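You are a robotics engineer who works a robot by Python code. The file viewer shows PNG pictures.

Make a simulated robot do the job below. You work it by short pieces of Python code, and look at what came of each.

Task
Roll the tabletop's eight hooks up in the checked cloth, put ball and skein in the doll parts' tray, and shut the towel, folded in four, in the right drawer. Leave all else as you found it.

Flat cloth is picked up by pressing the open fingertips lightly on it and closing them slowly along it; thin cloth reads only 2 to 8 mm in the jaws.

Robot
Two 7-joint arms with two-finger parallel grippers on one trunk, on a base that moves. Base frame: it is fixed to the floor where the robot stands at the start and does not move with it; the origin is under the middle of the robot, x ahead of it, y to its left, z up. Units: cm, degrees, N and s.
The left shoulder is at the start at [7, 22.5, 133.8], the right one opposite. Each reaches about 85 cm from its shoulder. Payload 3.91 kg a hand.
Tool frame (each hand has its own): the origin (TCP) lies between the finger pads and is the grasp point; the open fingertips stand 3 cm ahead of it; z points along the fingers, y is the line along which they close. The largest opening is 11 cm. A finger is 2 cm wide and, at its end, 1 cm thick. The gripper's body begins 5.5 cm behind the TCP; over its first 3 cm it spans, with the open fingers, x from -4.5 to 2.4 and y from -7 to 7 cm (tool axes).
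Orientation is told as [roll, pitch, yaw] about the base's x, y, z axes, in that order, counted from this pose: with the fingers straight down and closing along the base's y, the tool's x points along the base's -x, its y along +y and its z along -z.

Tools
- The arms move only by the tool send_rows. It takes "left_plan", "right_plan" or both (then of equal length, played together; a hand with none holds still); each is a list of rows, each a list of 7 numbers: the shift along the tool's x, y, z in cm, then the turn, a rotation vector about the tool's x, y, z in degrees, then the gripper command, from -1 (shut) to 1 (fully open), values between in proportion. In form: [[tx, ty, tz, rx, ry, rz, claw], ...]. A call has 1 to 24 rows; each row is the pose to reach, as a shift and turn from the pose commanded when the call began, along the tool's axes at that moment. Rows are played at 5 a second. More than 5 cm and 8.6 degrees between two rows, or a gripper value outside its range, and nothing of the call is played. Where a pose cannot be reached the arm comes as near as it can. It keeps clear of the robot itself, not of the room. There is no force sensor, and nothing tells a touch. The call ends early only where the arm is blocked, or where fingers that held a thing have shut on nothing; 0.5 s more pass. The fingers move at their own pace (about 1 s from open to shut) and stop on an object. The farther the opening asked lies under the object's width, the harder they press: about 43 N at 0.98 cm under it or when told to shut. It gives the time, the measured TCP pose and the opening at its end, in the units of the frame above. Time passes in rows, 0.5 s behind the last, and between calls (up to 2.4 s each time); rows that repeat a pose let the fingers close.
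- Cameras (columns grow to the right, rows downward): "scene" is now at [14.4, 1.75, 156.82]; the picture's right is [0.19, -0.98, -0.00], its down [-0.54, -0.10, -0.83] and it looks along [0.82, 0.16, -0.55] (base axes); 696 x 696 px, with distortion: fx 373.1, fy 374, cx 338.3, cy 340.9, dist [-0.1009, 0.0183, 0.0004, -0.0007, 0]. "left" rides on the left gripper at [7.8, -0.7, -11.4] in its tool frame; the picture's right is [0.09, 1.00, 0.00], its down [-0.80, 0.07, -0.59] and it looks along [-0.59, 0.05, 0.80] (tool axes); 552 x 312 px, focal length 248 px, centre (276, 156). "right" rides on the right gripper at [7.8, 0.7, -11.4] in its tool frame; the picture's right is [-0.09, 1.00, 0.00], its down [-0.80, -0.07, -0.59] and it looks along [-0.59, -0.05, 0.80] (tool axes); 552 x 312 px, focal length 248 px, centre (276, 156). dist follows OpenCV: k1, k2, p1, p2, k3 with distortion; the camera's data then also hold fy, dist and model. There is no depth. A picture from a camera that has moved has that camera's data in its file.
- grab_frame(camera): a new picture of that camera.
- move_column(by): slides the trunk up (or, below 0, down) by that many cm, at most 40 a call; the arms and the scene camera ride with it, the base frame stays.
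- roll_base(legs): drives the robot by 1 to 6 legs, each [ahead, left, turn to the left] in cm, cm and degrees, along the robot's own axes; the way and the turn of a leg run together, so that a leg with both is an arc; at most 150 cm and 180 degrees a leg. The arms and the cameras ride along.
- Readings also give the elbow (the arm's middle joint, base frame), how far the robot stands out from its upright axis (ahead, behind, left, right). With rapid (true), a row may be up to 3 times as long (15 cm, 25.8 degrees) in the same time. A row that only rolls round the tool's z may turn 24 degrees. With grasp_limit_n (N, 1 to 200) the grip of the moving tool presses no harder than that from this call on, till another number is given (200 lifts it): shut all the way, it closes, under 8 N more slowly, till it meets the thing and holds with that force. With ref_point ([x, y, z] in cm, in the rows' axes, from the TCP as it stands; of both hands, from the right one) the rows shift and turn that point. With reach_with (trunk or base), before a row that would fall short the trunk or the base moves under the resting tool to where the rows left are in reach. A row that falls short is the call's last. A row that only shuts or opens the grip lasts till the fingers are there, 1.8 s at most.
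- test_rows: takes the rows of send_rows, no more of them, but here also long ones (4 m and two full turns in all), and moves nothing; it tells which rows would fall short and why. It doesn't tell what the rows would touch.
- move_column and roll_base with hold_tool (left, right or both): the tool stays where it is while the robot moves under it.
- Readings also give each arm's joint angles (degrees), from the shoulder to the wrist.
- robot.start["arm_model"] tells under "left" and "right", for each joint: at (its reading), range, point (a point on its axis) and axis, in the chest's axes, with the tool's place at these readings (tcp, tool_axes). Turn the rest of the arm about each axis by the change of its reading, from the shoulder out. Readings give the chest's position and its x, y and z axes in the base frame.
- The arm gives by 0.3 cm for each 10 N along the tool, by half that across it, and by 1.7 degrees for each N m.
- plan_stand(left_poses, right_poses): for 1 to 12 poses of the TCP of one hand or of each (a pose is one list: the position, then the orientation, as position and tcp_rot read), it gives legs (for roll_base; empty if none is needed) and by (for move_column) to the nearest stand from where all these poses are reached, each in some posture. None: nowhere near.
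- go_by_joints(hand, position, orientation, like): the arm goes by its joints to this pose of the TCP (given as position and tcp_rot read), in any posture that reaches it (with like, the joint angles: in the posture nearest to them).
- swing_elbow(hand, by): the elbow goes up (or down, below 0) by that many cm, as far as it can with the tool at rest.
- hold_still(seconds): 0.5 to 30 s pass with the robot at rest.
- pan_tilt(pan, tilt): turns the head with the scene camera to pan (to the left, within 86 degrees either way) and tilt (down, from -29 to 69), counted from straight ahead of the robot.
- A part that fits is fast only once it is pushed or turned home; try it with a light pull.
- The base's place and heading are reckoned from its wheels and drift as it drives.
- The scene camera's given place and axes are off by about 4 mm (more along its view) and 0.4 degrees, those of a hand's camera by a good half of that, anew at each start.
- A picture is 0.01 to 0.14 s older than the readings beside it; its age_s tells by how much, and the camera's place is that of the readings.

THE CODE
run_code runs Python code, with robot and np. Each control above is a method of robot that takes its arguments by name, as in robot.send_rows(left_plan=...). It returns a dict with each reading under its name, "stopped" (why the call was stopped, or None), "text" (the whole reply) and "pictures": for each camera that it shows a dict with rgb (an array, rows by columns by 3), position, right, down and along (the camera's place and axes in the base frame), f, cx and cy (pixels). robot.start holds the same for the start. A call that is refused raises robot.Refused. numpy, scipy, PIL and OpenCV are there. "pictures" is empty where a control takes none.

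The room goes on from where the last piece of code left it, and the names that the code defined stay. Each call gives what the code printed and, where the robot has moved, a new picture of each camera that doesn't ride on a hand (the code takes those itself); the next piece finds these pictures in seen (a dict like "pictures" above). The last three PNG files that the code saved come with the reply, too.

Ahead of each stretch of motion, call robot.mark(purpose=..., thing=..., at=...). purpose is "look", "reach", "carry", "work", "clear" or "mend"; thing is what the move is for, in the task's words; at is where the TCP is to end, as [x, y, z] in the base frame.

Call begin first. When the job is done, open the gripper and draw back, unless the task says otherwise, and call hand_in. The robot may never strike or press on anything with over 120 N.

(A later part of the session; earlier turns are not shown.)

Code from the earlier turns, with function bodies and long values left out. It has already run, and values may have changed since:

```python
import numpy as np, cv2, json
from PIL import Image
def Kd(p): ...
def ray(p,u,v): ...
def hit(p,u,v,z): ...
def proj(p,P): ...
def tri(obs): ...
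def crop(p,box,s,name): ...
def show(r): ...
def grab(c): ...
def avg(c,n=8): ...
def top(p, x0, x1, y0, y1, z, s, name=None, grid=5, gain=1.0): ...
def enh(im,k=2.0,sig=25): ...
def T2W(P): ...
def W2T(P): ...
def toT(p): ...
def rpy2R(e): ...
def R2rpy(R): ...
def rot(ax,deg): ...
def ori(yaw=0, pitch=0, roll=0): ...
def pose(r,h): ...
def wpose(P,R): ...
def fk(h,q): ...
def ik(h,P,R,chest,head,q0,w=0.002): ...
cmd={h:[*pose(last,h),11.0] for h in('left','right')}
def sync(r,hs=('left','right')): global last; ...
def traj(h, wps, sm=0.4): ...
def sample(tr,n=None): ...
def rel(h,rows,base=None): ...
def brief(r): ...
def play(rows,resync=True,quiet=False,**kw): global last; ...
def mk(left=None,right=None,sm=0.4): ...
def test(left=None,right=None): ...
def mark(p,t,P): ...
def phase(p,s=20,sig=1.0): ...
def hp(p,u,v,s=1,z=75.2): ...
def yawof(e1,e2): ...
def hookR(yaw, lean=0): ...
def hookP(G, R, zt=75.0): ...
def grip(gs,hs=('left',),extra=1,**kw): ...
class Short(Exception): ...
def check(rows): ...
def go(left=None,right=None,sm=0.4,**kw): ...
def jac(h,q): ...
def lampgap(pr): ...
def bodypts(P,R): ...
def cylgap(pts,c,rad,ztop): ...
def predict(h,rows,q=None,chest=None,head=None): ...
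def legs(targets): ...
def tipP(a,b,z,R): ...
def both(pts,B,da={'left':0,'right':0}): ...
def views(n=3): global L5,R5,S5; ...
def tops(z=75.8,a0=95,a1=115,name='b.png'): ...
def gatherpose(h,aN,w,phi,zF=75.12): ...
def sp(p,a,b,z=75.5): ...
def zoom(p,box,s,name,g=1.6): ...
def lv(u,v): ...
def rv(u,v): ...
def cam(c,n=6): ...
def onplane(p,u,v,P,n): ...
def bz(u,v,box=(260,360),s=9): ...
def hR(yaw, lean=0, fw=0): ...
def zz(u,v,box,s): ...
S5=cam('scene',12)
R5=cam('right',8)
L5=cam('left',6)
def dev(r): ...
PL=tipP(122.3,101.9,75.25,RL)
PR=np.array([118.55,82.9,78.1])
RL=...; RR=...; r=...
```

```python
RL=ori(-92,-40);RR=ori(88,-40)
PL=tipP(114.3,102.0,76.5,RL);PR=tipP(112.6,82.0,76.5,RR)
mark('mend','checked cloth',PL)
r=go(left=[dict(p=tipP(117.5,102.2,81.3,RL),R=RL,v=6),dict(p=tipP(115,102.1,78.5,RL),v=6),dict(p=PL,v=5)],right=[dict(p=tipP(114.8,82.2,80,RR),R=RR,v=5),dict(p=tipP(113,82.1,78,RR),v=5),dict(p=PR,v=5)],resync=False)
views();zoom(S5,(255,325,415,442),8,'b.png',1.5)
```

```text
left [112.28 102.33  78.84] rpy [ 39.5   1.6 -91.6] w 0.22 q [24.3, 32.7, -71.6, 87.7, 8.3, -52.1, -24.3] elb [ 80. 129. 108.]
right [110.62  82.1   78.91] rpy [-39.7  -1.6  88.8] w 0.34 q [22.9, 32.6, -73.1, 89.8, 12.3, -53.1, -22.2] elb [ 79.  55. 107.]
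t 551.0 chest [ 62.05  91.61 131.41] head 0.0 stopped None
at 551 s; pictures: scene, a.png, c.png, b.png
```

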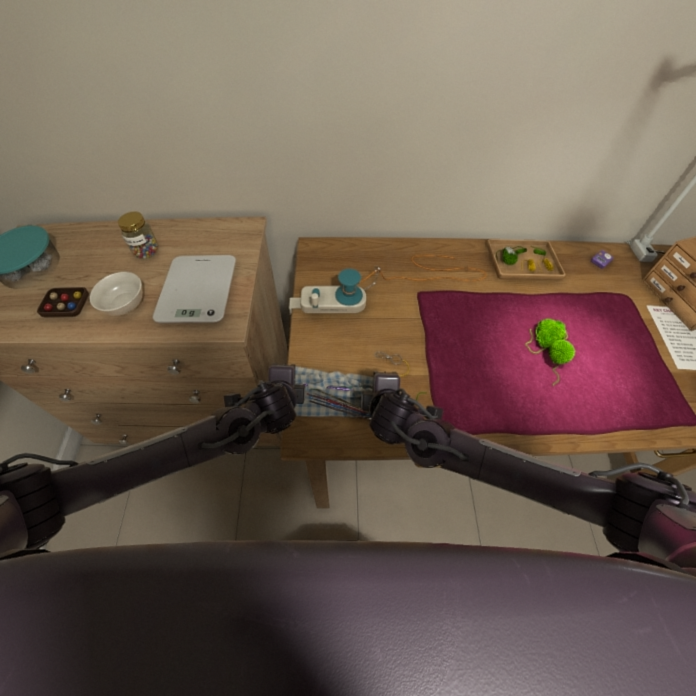

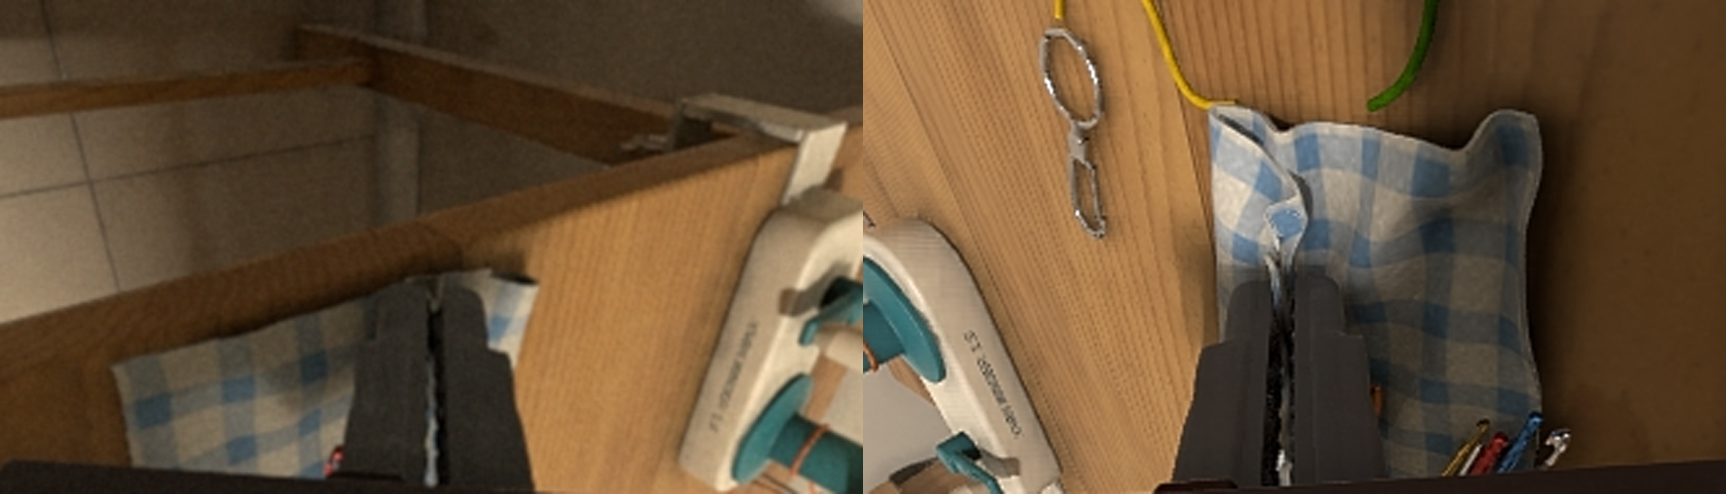

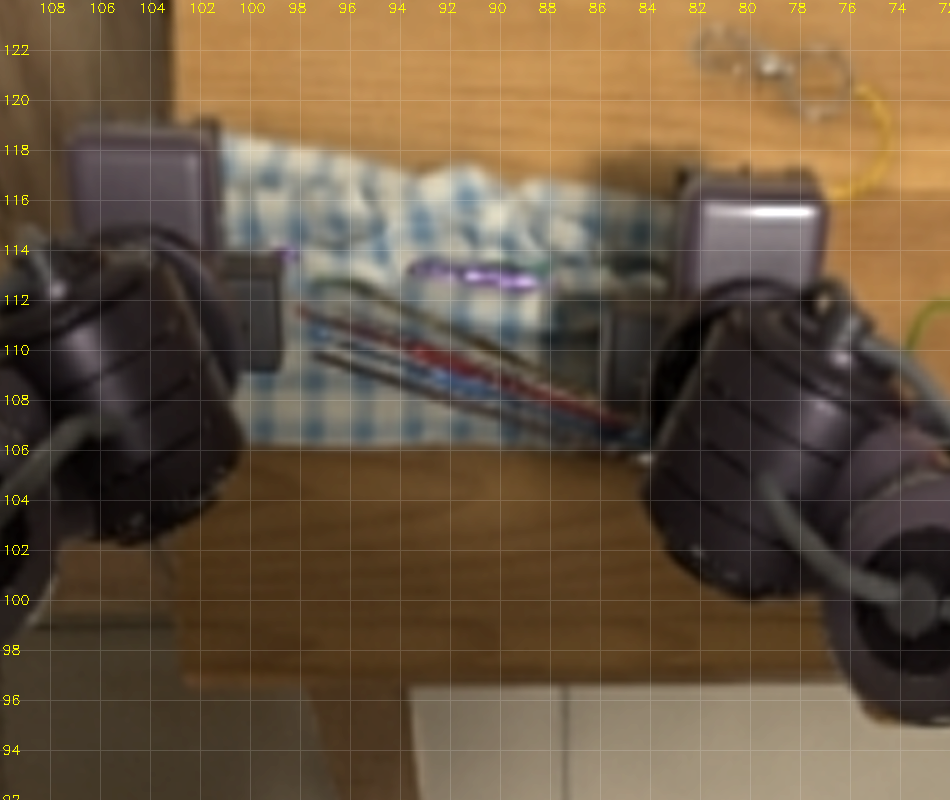

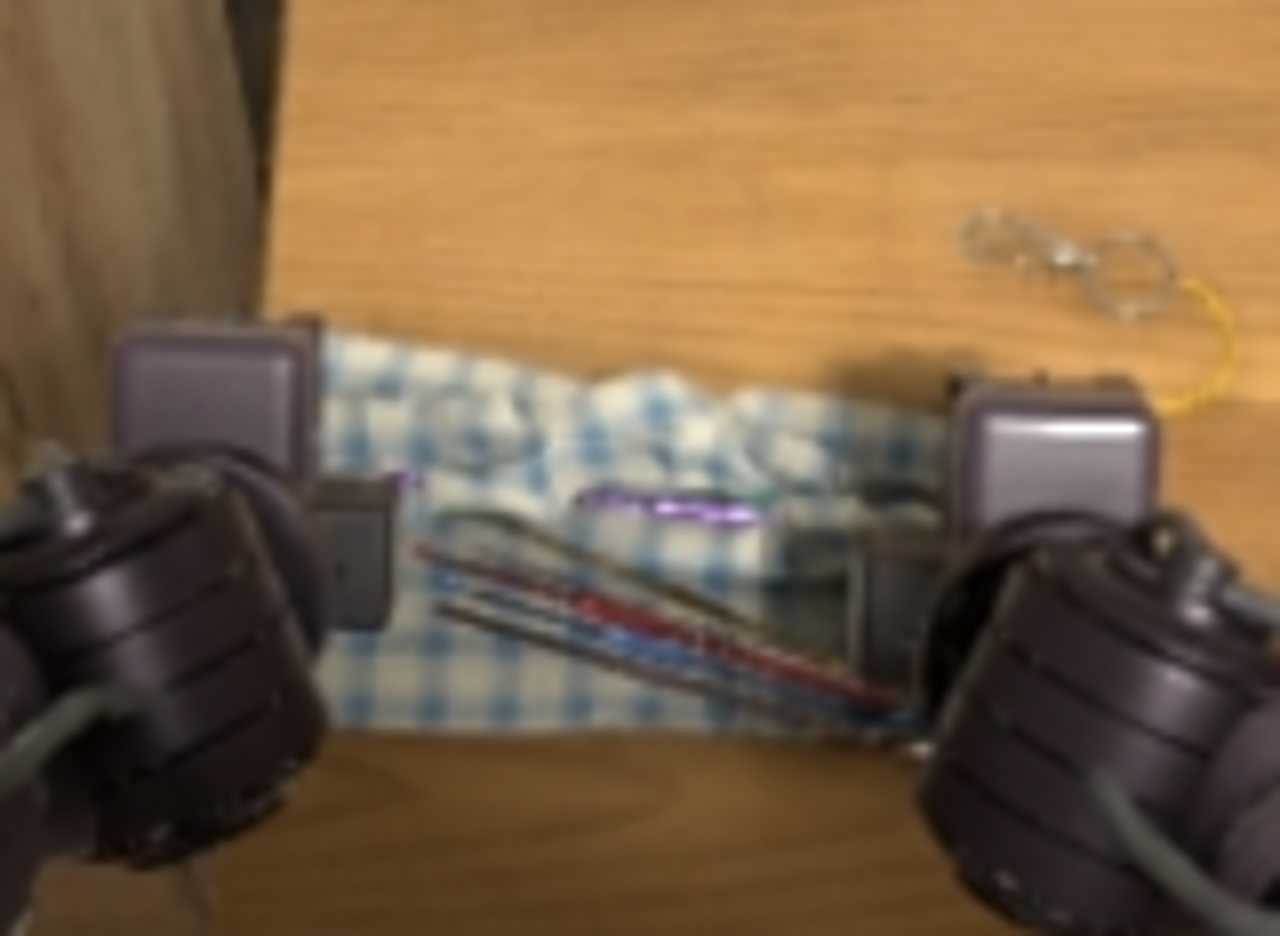

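```python
RL=ori(-98,-12);RR=hookR(80,15)
PL=tipP(124.0,102.0,75.6,RL);PR=tipP(119.0,82.6,75.6,RR)
mark('mend','checked cloth',PL)
r=go(left=[dict(p=tipP(118,102,79.5,ori(-94,-28)),R=ori(-94,-28),v=7),dict(p=tipP(123,102,77.3,RL),R=RL,v=7),dict(p=PL,v=4)],right=[dict(p=tipP(115,82.3,79,ori(85,-22)),R=ori(85,-22),v=7),dict(p=tipP(118.6,82.5,77.2,RR),R=RR,v=7),dict(p=PR,v=4)],resync=False,quiet=True)
R3=hR(-104,15,5);P3=tipP(120.5,91.5,79.8,R3)
mark('reach','purple hook',P3)
r=grip([1.0,1.8],extra=2,quiet=True)
r=go(left=[dict(p=PL+[0,0,3.8],v=8),dict(p=P3,R=R3,v=10,g=2.0)],resync=False)
views();Image.fromarray(np.hstack([top(S5,110,130,82,104,76,36,grid=1,gain=1.3),top(L5,110,130,82,104,76,36,grid=1,gain=1.3)])).save('b.png')
```

```text
left [120.5   92.57  82.57] rpy [   4.9  -14.5 -105. ] w 1.83 q [45.7, -3.8, -22.9, 32.4, -56.3, -56.3, -31.8] elb [ 91. 111. 112.]
right [118.86  81.95  78.54] rpy [ -0.1 -15.2  80.2] w 0.34 q [33.2, 2.5, -10.9, 44.3, -52.2, -61.3, -22.4] elb [ 87.  68. 107.]
t 562.9 chest [ 62.22  91.58 131.41] head 0.0 stopped None
at 563 s; pictures: scene, a.png, c.png, b.png
```

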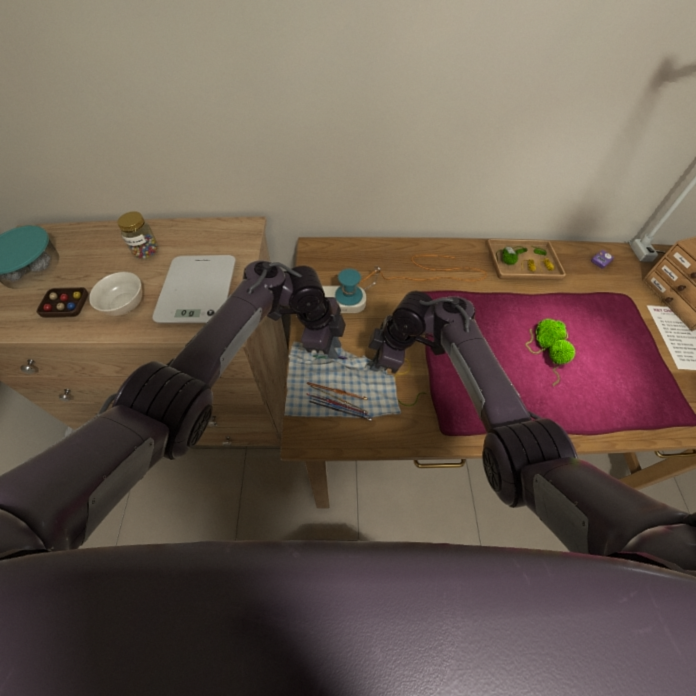

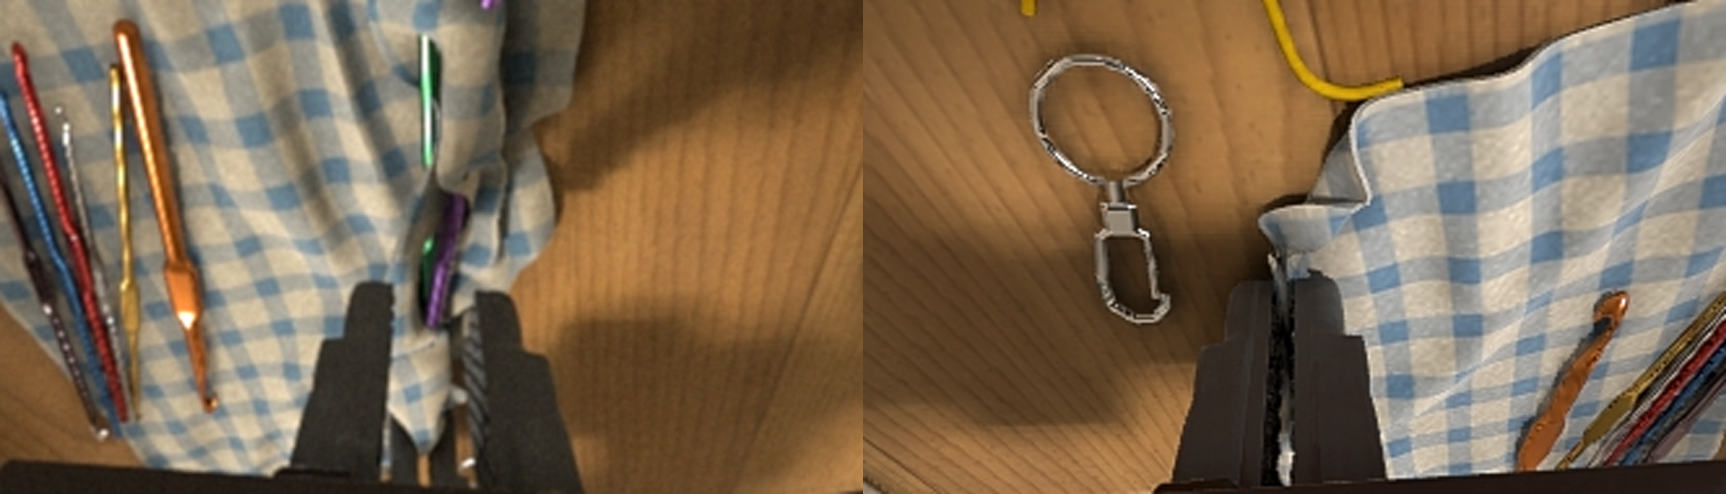

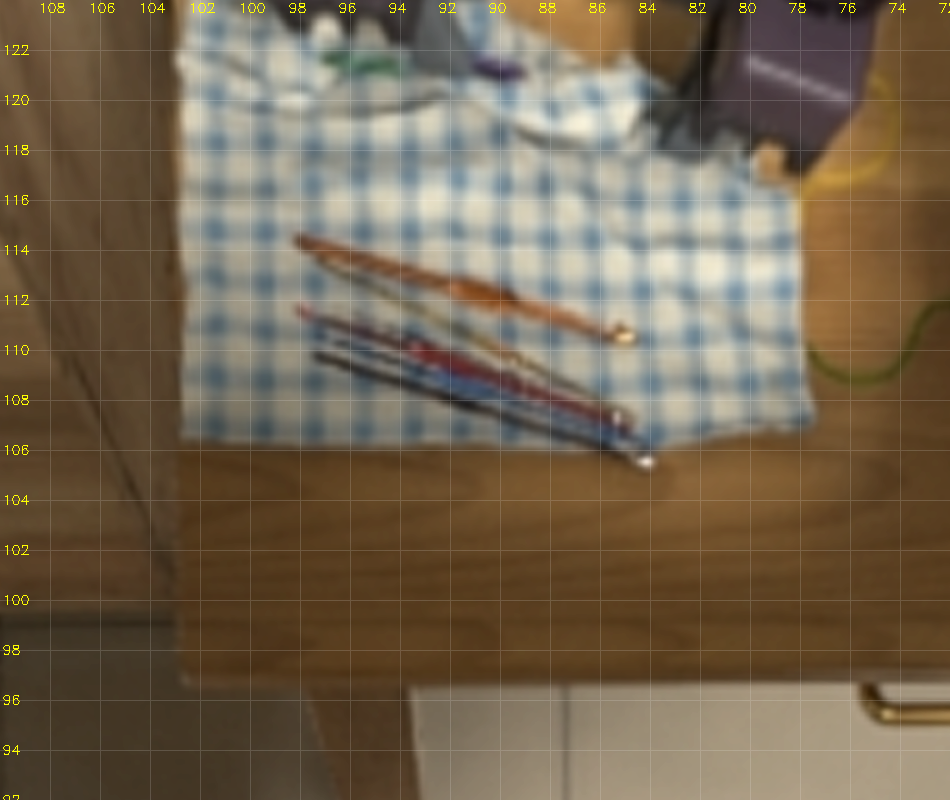

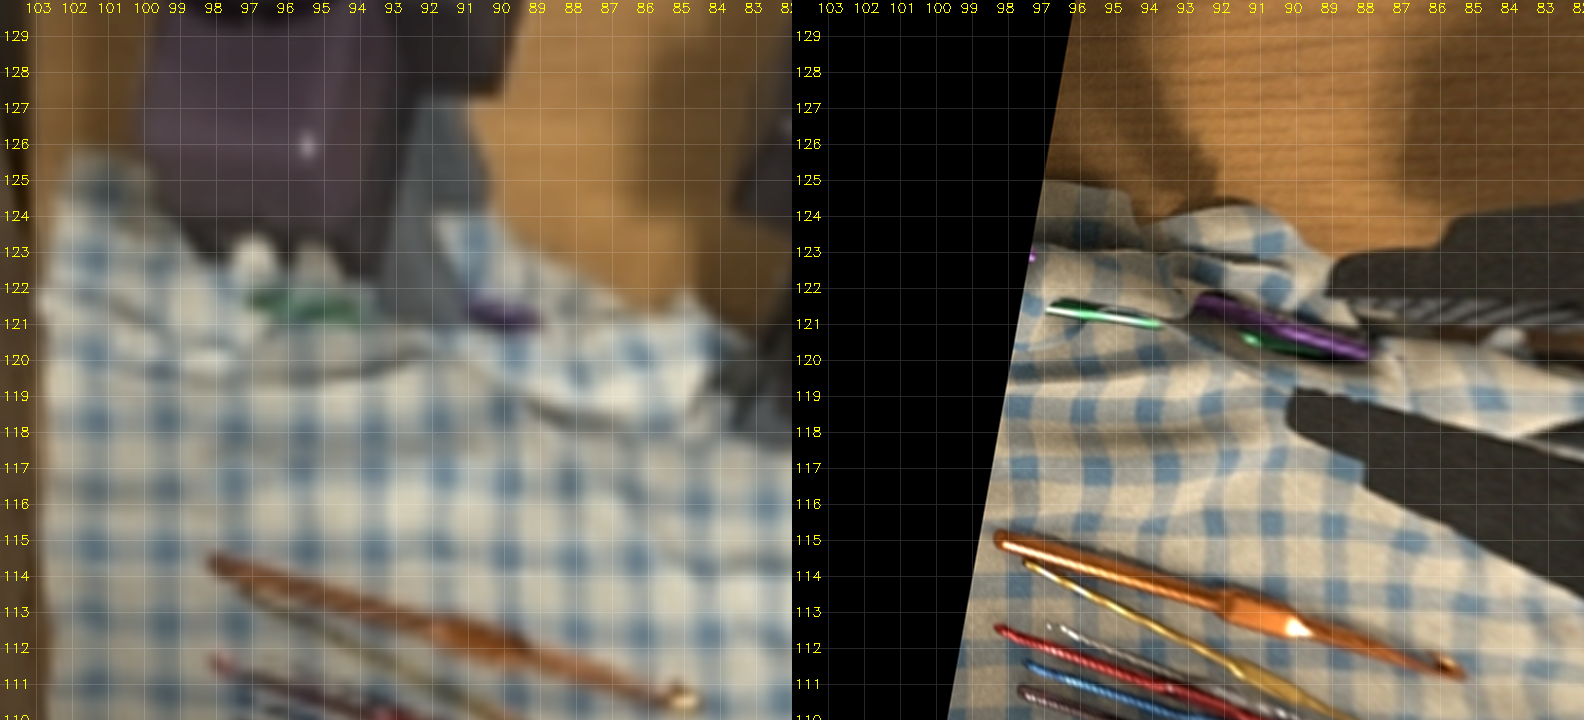

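```python
def tv(p,a,b,z): return tuple(proj(p,[a,b,z])[0])
X,e=tri([(L5,*tv(L5,120.15,87.9,76)),(S5,*tv(S5,121.05,88.9,76))]);print(X,e)
for z in(76.5,77,77.5): print(z,hit(L5,*tv(L5,121.7,92.6,76),z),hit(L5,*tv(L5,120.15,87.9,76),z),hit(S5,*tv(S5,121.4,90.6,76),z))
X,e=tri([(L5,*tv(L5,121.05,93.8,76)),(S5,*tv(S5,121.35,93.8,76))]);print(X,e)
zoom(L5,(236,0,336,170),6,'a.png',1.5)
```

```text
[120.29  88.96  77.13] [0.04870863365871266, 0.04870863365871442]
76.5 [121.7   92.94  76.5 ] [120.2   88.39  76.5 ] [121.08  90.6   76.5 ]
77 [121.69  93.27  77.  ] [120.24  88.88  77.  ] [120.76  90.6   77.  ]
77.5 [121.69  93.61  77.5 ] [120.29  89.37  77.5 ] [120.45  90.6   77.5 ]
[121.12  93.85  76.23] [0.0939637343867981, 0.09396373438679231]
at 563 s; pictures: a.png
```

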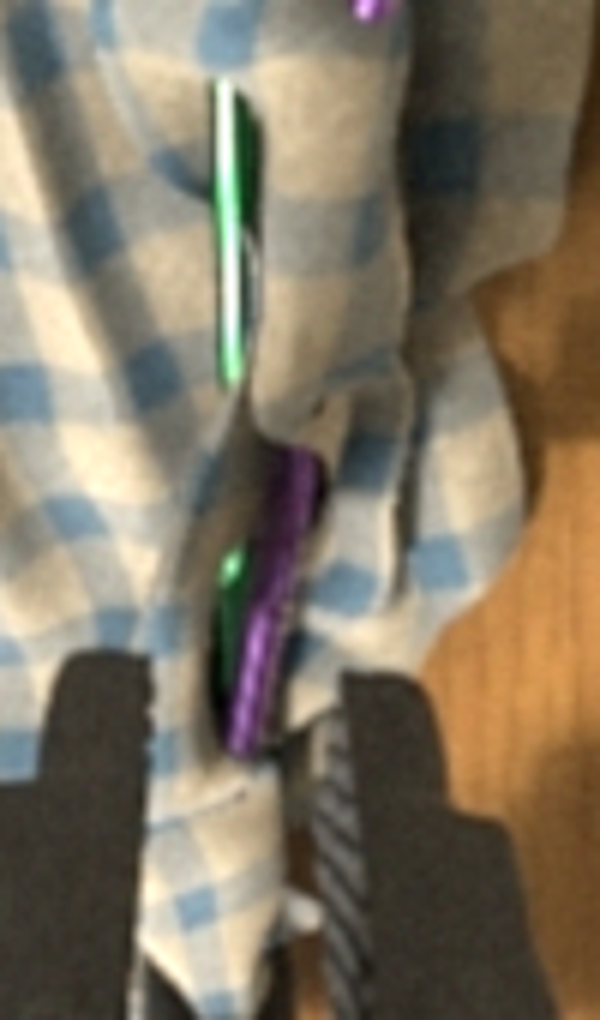

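```python
R3=hR(-108,10,0);P3=tipP(120.75,89.95,76.55,R3)
mark('reach','purple hook',P3)
r=go(left=[dict(p=P3+[0,0,2],R=R3,v=5,g=1.3),dict(p=P3,v=2.5)],resync=False)
L5=cam('left',6);zoom(L5,(226,40,336,180),6,'a.png',1.7)
print([hit(L5,*zz(u,v,(226,40),6),76.6).round(2) for u,v in((300,400),(300,600))])
```

```text
left [121.11  90.6   79.26] rpy [  -0.6   -9.9 -107.9] w 1.33 q [53.3, -16.1, -6.8, 8.7, -13.3, -63.4, -79.2] elb [ 93. 106. 116.]
right [118.88  81.92  78.52] rpy [ -0.1 -15.2  80.2] w 0.34 q [33.2, 2.5, -10.9, 44.3, -52.2, -61.3, -22.4] elb [ 87.  68. 107.]
t 565.2 chest [ 62.25  91.53 131.4 ] head 0.0 stopped None
[array([121.26,  91.58,  76.6 ]), array([120.64,  88.93,  76.6 ])]
at 565 s; pictures: scene, a.png
```

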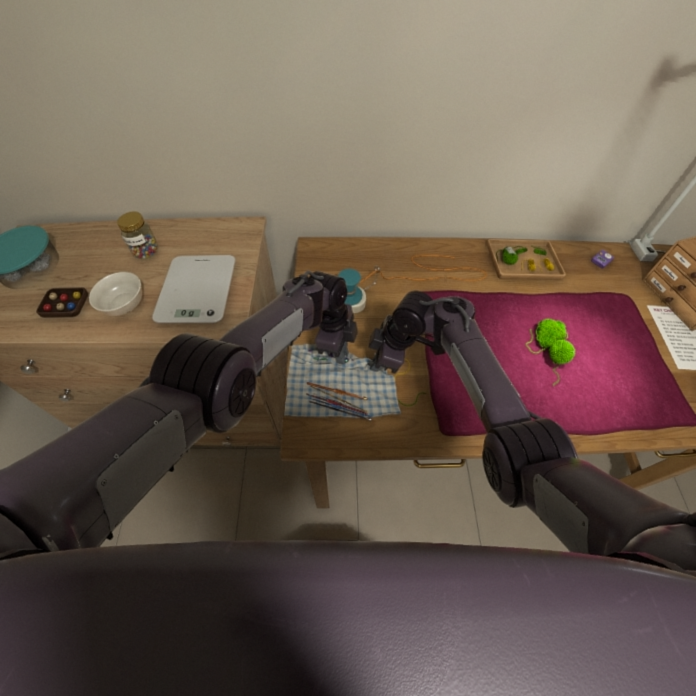

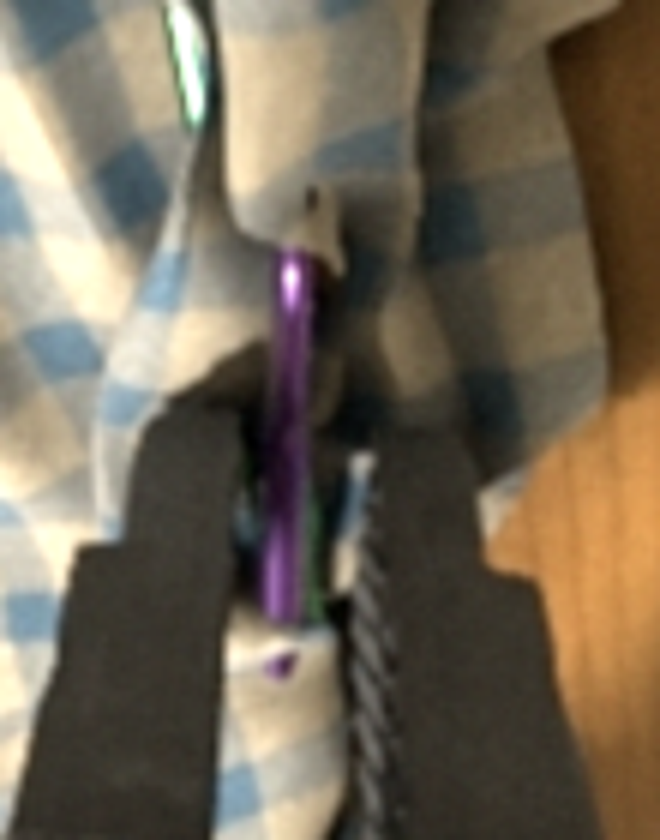

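```python
P3=P3+[0,0,0.2]
r=go(left=[dict(p=P3,v=2)],resync=False,quiet=True)
r=grip([0.8,0],extra=3,grasp_limit_n=50)
if 0.1<r['left_width']<0.8:
    d=np.array([0.25,0.97,0]);P=P3+3.3*d+[0,0,0.5];mark('mend','purple hook',P)
    r=go(left=[dict(p=P3+[0,0,0.5],v=2),dict(p=P,v=2.5)],resync=False);print(dev(r))
views();Image.fromarray(np.hstack([top(S5,110,130,82,104,76,36,grid=1,gain=1.3),top(L5,110,130,82,104,76,36,grid=1,gain=1.3)])).save('b.png')
```

```text
left [121.11  90.65  79.46] rpy [  -0.2   -9.7 -108. ] w 0.34 q [48.8, -15.7, -7.3, 16.9, -13.1, -67.1, -79.3] elb [ 92. 106. 114.]
right [118.87  81.92  78.52] rpy [ -0.1 -15.2  80.2] w 0.34 q [33.2, 2.4, -10.8, 44.4, -52.3, -61.4, -22.3] elb [ 87.  68. 107.]
t 568.4 chest [ 62.25  91.53 131.35] head 0.0 stopped None
left [121.71  93.35  79.98] rpy [  -0.3  -10.7 -107.9] w 0.37 q [46.4, -12.7, -5.4, 22.7, -17.8, -70.4, -78.3] elb [ 91. 107. 113.]
right [118.96  82.55  78.65] rpy [ -0.2 -16.   80.4] w 0.34 q [33.3, 2.1, -10.8, 44.3, -52.3, -60.9, -22.4] elb [ 87.  68. 107.]
t 570.8 chest [ 62.25  91.56 131.35] head 0.0 stopped None
[array([-0.03, -0.29, -0.22]), array([0.09, 0.71, 0.15])]
at 572 s; pictures: scene, a.png, c.png, b.png
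```

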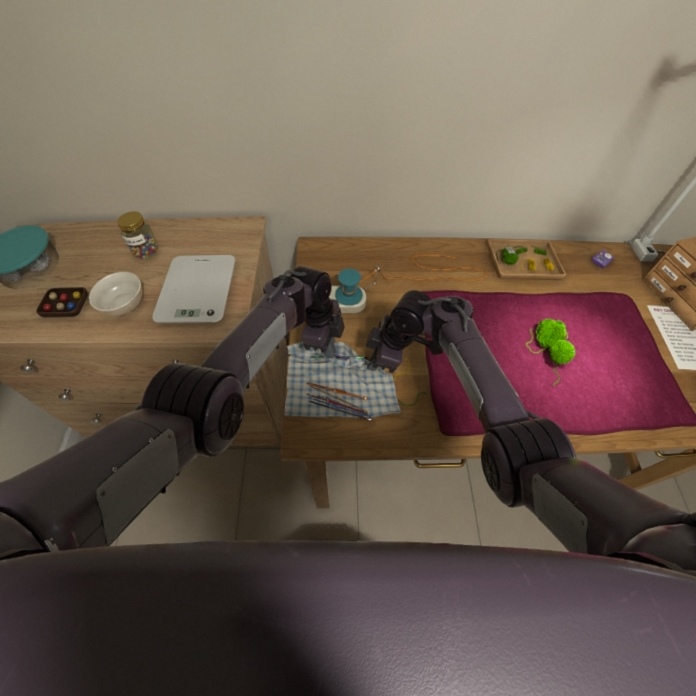

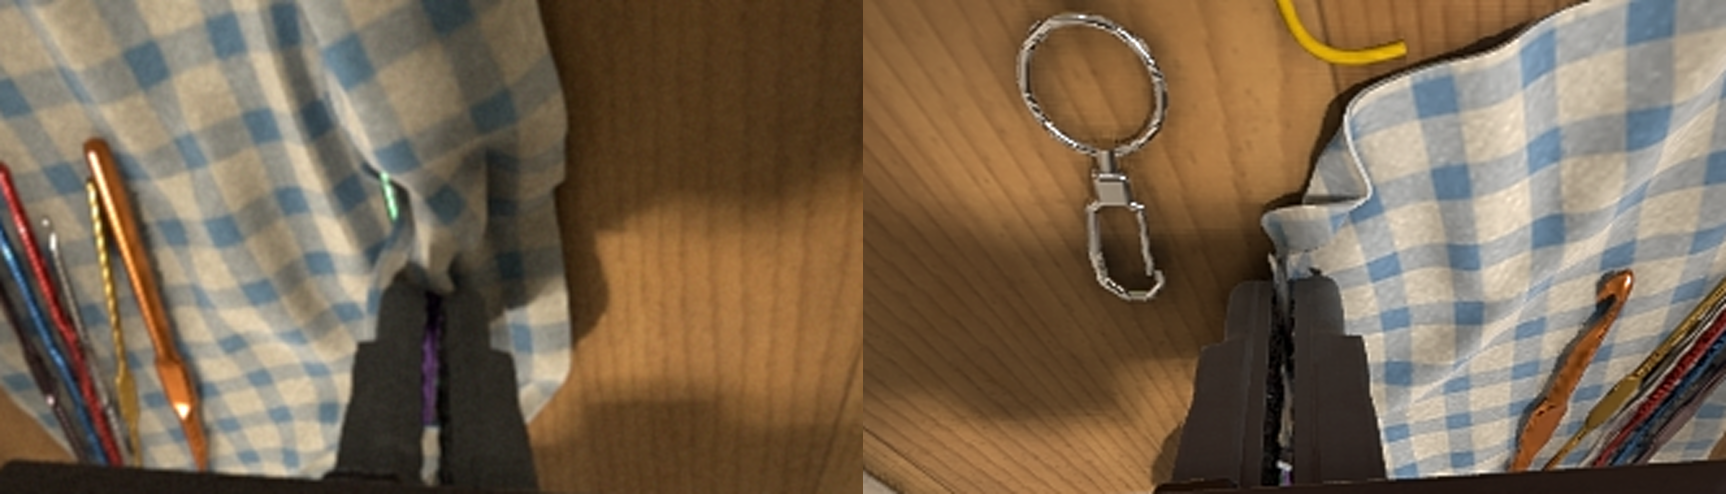

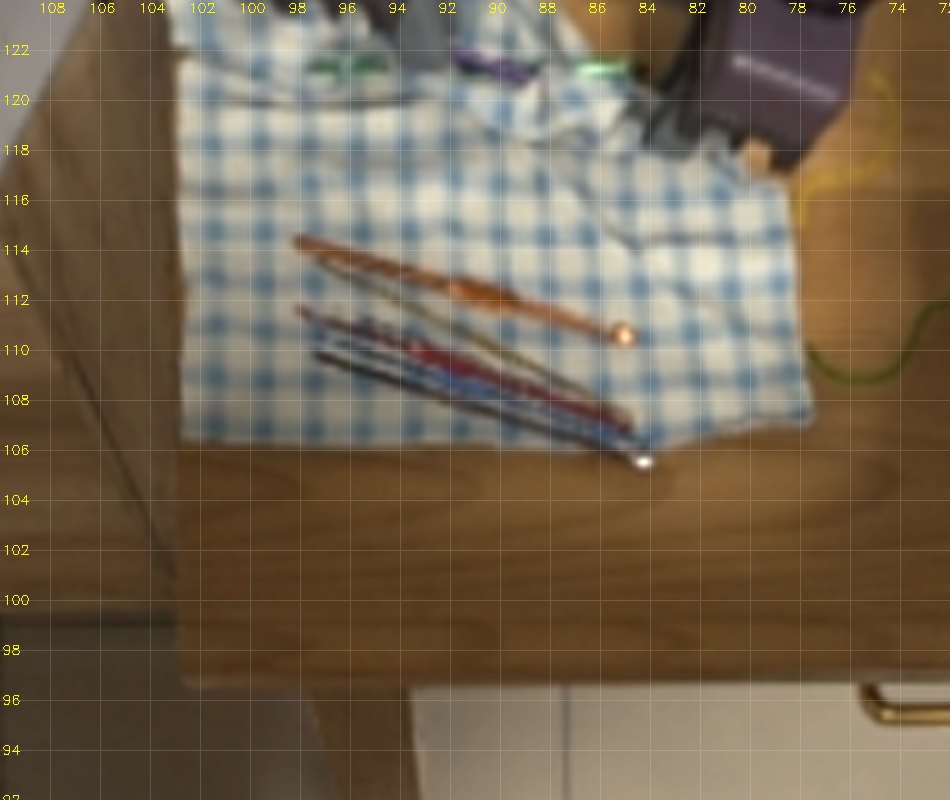

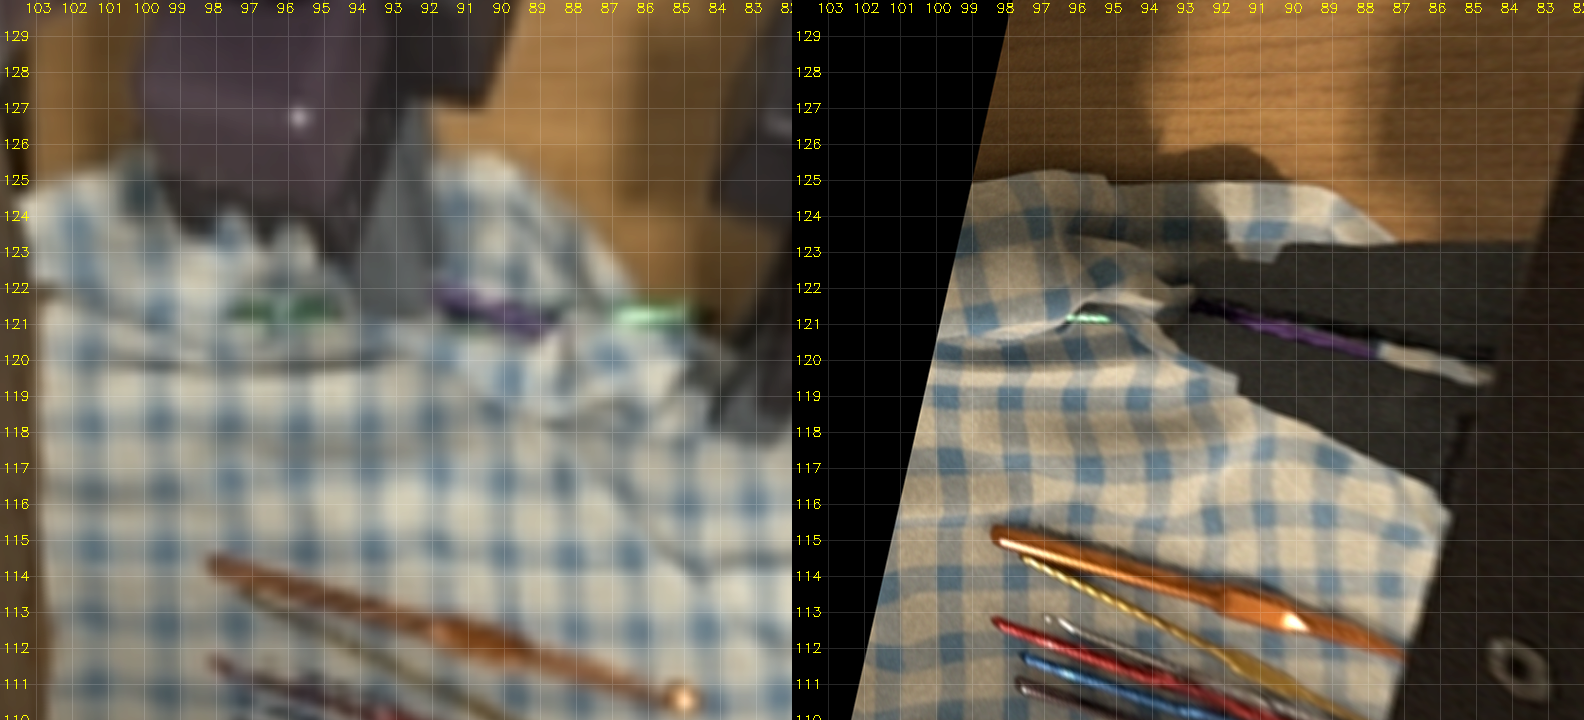

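```python
R4=hR(-108,22,0);T=cmd['left'][0]+3*cmd['left'][1][:,2]
P=T+[0.1,0.4,1.0]-3*R4[:,2];mark('mend','purple hook',P)
r=go(left=[dict(p=P,R=R4,v=2,T=1.0)],resync=False);print(dev(r))
S5=cam('scene',10);zoom(S5,(285,335,395,385),13,'a.png',1.4)
P=T+[-0.4,-1.8,0.8]-3*R4[:,2]
r=go(left=[dict(p=P,v=3)],resync=False);print(dev(r))
S5=cam('scene',10);zoom(S5,(285,335,395,385),13,'b.png',1.4)
```

```text
left [122.03  94.49  80.71] rpy [  -0.4  -22.2 -107.6] w 0.34 q [50.0, -10.9, 10.6, 16.4, -19.0, -70.8, -87.8] elb [ 92. 109. 114.]
right [118.93  82.35  78.65] rpy [ -0.2 -15.8  80.4] w 0.34 q [33.3, 2.2, -10.8, 44.3, -52.3, -61.0, -22.4] elb [ 87.  68. 107.]
t 573.9 chest [ 62.24  91.55 131.41] head 0.0 stopped None
[array([ 0.01, -0.13, -0.32]), array([0.07, 0.51, 0.15])]
left [121.74  92.63  80.56] rpy [  -0.4  -21.6 -107.5] w 0.34 q [50.0, -13.0, 9.7, 15.9, -15.0, -69.9, -89.4] elb [ 92. 108. 114.]
right [118.87  81.92  78.55] rpy [  0.  -15.2  80.2] w 0.34 q [33.2, 2.5, -10.8, 44.4, -52.3, -61.4, -22.3] elb [ 87.  68. 107.]
t 577.5 chest [ 62.26  91.54 131.43] head 0.0 stopped None
[array([ 0.22,  0.21, -0.27]), array([0.  , 0.09, 0.05])]
at 578 s; pictures: scene, a.png, b.png
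```

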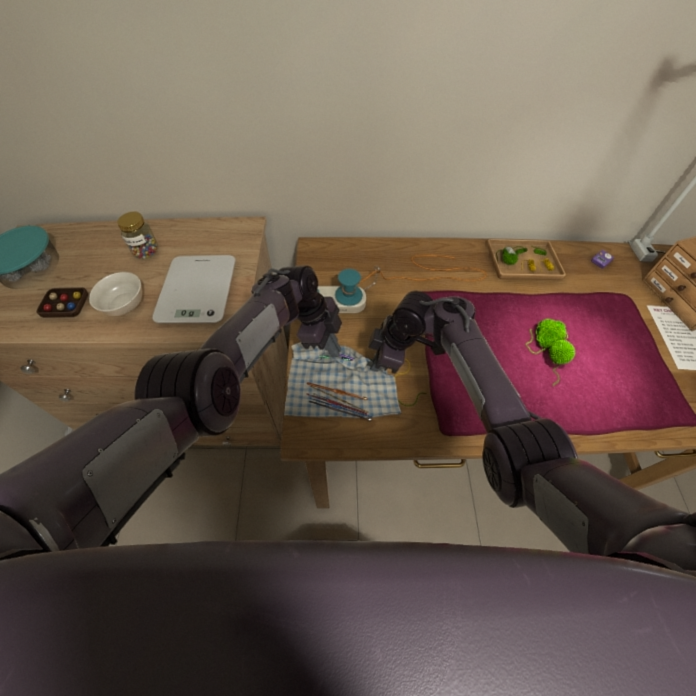

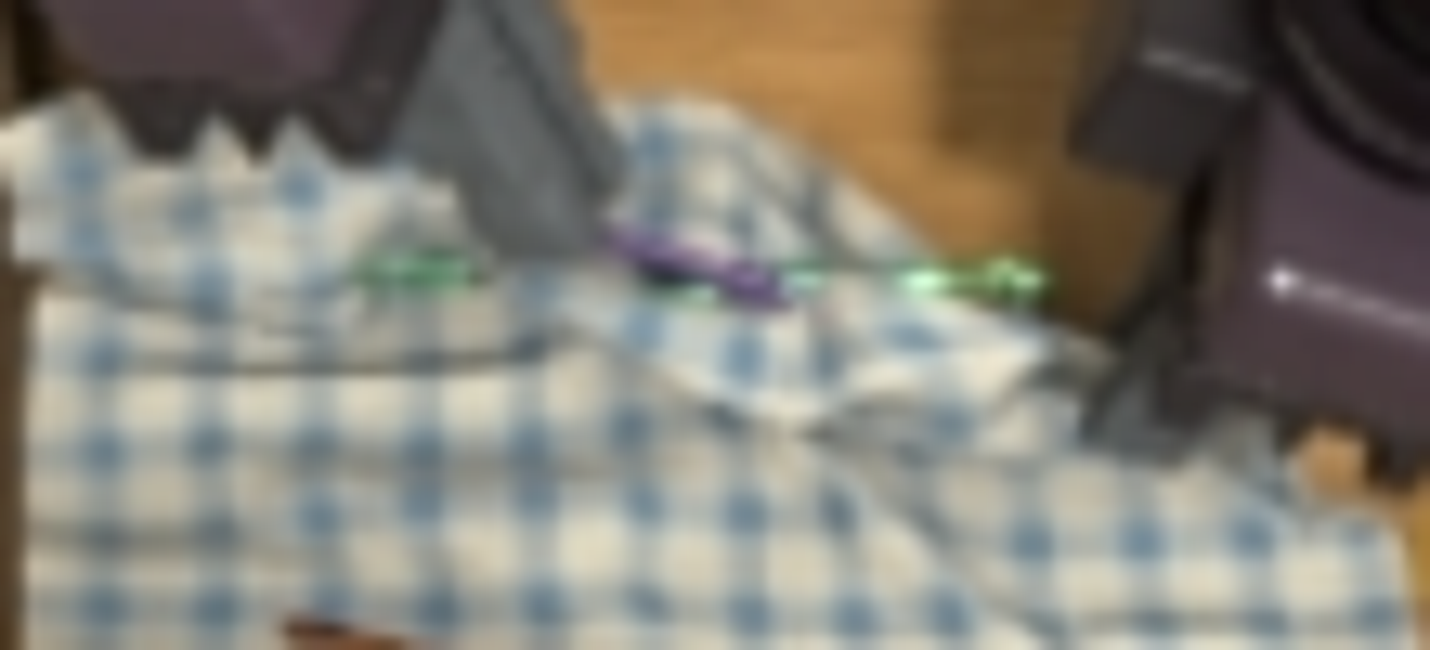

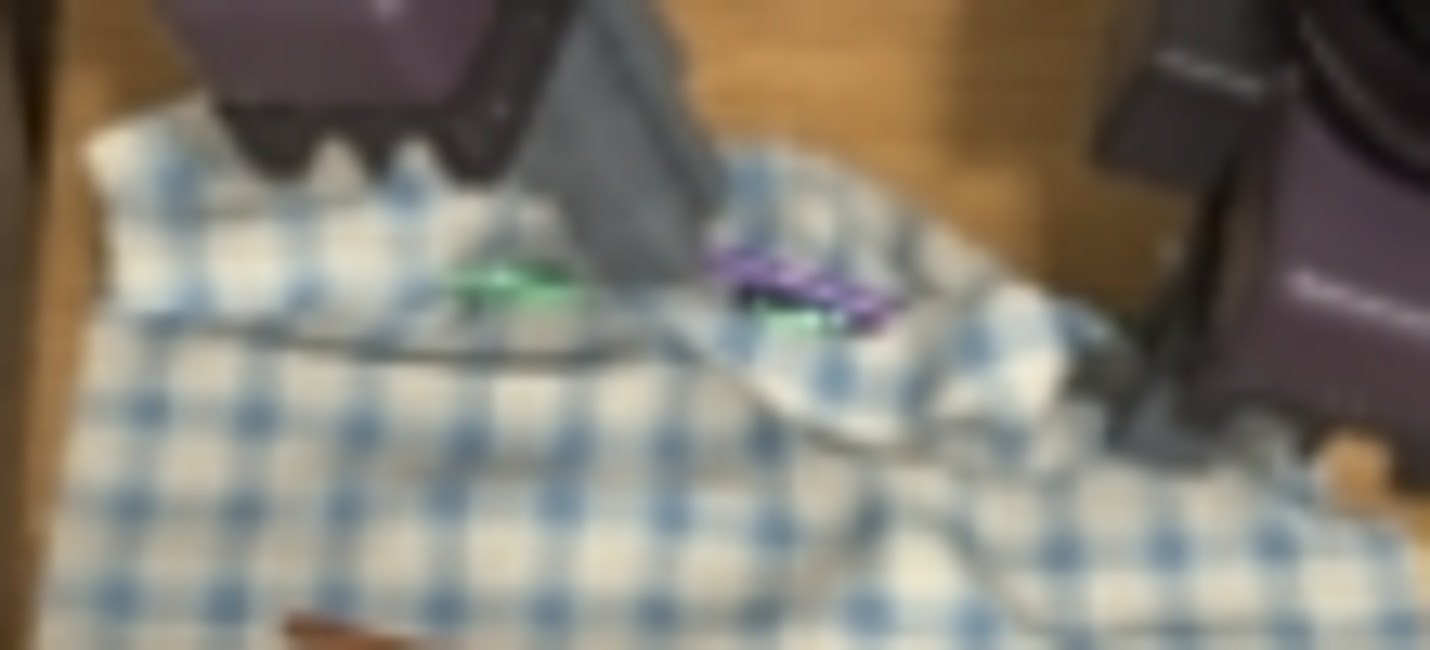

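```python
R4=hR(-108,12,0)
P=tipP(121.2,91.6,76.8,R4);mark('clear','purple hook',P+[0,0,3])
r=go(left=[dict(p=P,R=R4,v=3)],resync=False,quiet=True)
r=grip([1.0,1.6],extra=2,quiet=True)
r=go(left=[dict(p=P+[-0.5,1.0,3.0],R=hR(-104,10,5),v=6,g=3.0)],resync=False)
L5=cam('left',6);zoom(L5,(216,0,346,190),5,'a.png',1.5);R5=cam('right',4)
S5=cam('scene',10);zoom(S5,(285,335,395,385),13,'b.png',1.4)
```

```text
left [120.91  93.49  82.68] rpy [   4.9   -9.6 -104.9] w 3.04 q [36.8, -8.2, -11.4, 43.7, -36.3, -73.0, -55.0] elb [ 88. 109. 109.]
right [118.87  81.94  78.56] rpy [  0.  -15.2  80.2] w 0.34 q [33.3, 2.4, -10.8, 44.2, -52.3, -61.3, -22.4] elb [ 87.  68. 108.]
t 587.6 chest [ 62.23  91.56 131.44] head 0.0 stopped None
at 588 s; pictures: scene, a.png, b.png
```

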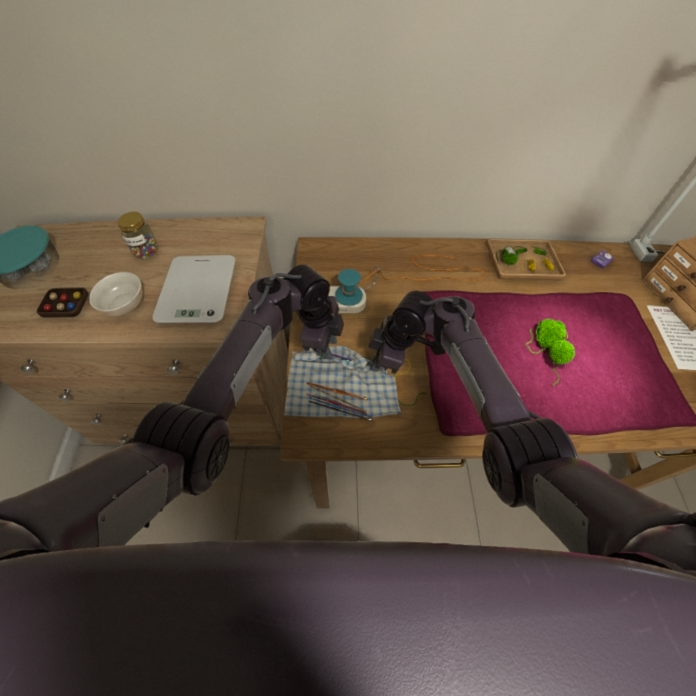

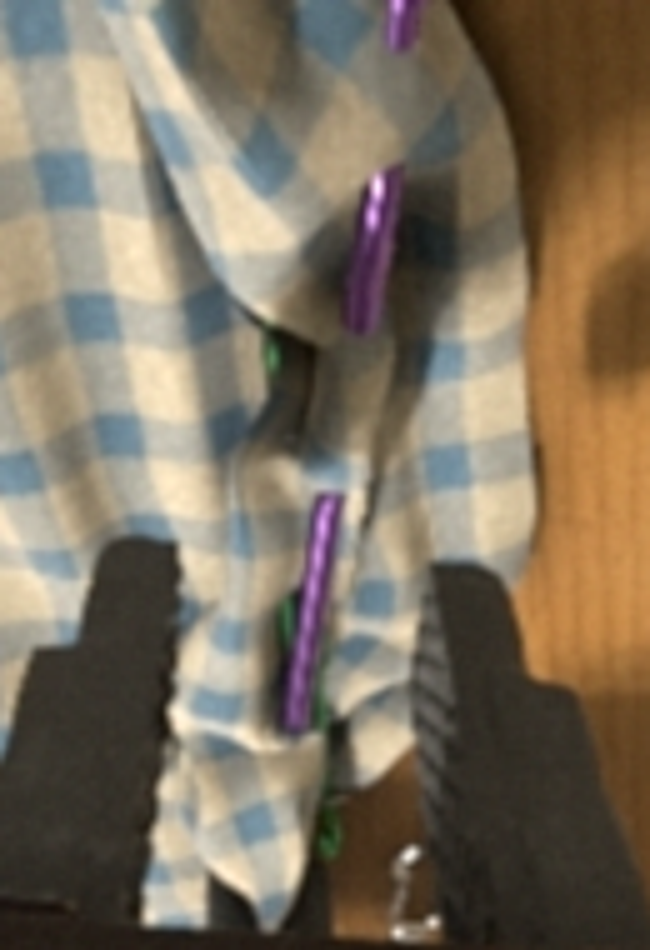

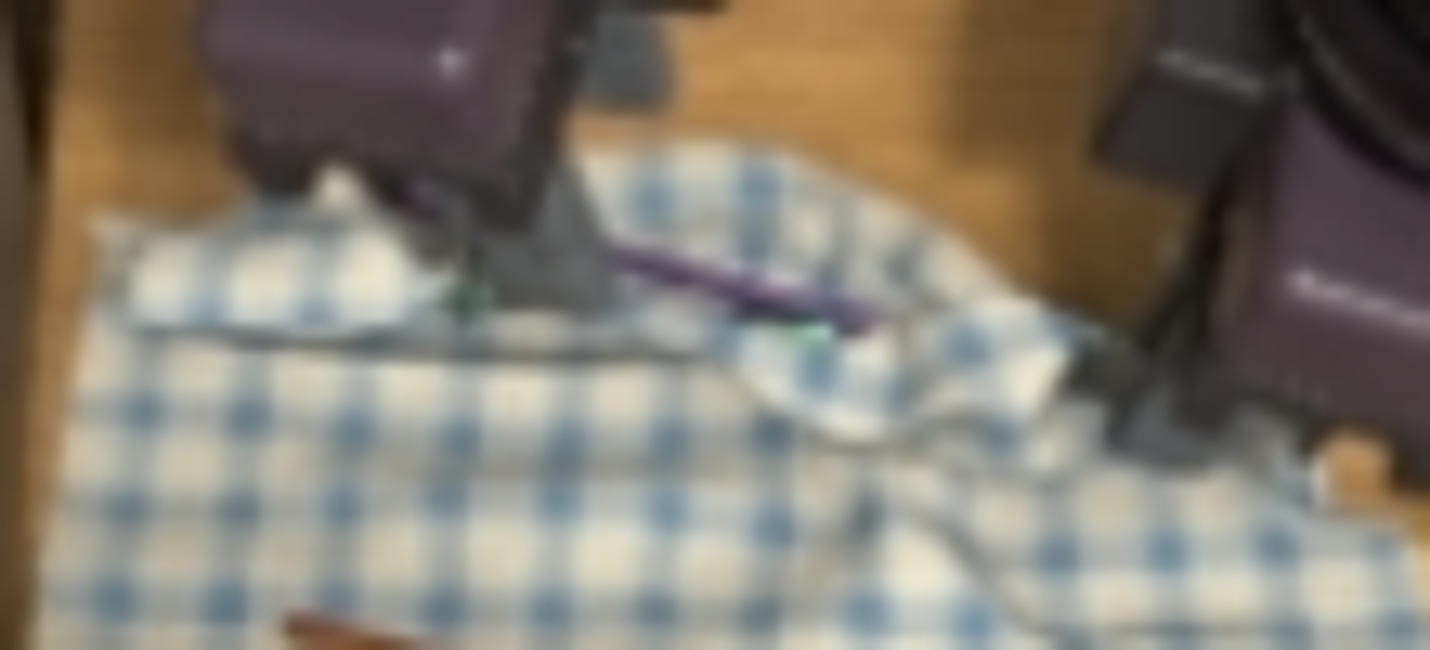

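```python
P=np.array([122.3,99.5,82.6]);mark('reach','purple hook',P)
r=go(left=[dict(p=P,R=hR(-104,0,8),v=8,g=3.0)],resync=False)
L5=cam('left',6);zoom(L5,(196,0,356,190),5,'a.png',1.5)
S5=cam('scene',10);Image.fromarray(np.hstack([top(S5,112,130,82,104,76,36,grid=1,gain=1.3),top(L5,112,130,82,104,76,36,grid=1,gain=1.3)])).save('b.png')
```

```text
left [122.31  99.81  82.55] rpy [   7.8    0.3 -103.8] w 3.04 q [34.8, -0.9, -19.2, 50.6, -33.9, -73.2, -53.3] elb [ 87. 113. 108.]
right [118.85  81.97  78.56] rpy [  0.  -15.2  80.2] w 0.34 q [33.2, 2.4, -10.8, 44.3, -52.3, -61.3, -22.4] elb [ 87.  68. 108.]
t 589.5 chest [ 62.22  91.59 131.44] head 0.0 stopped None
at 589 s; pictures: scene, a.png, b.png
```

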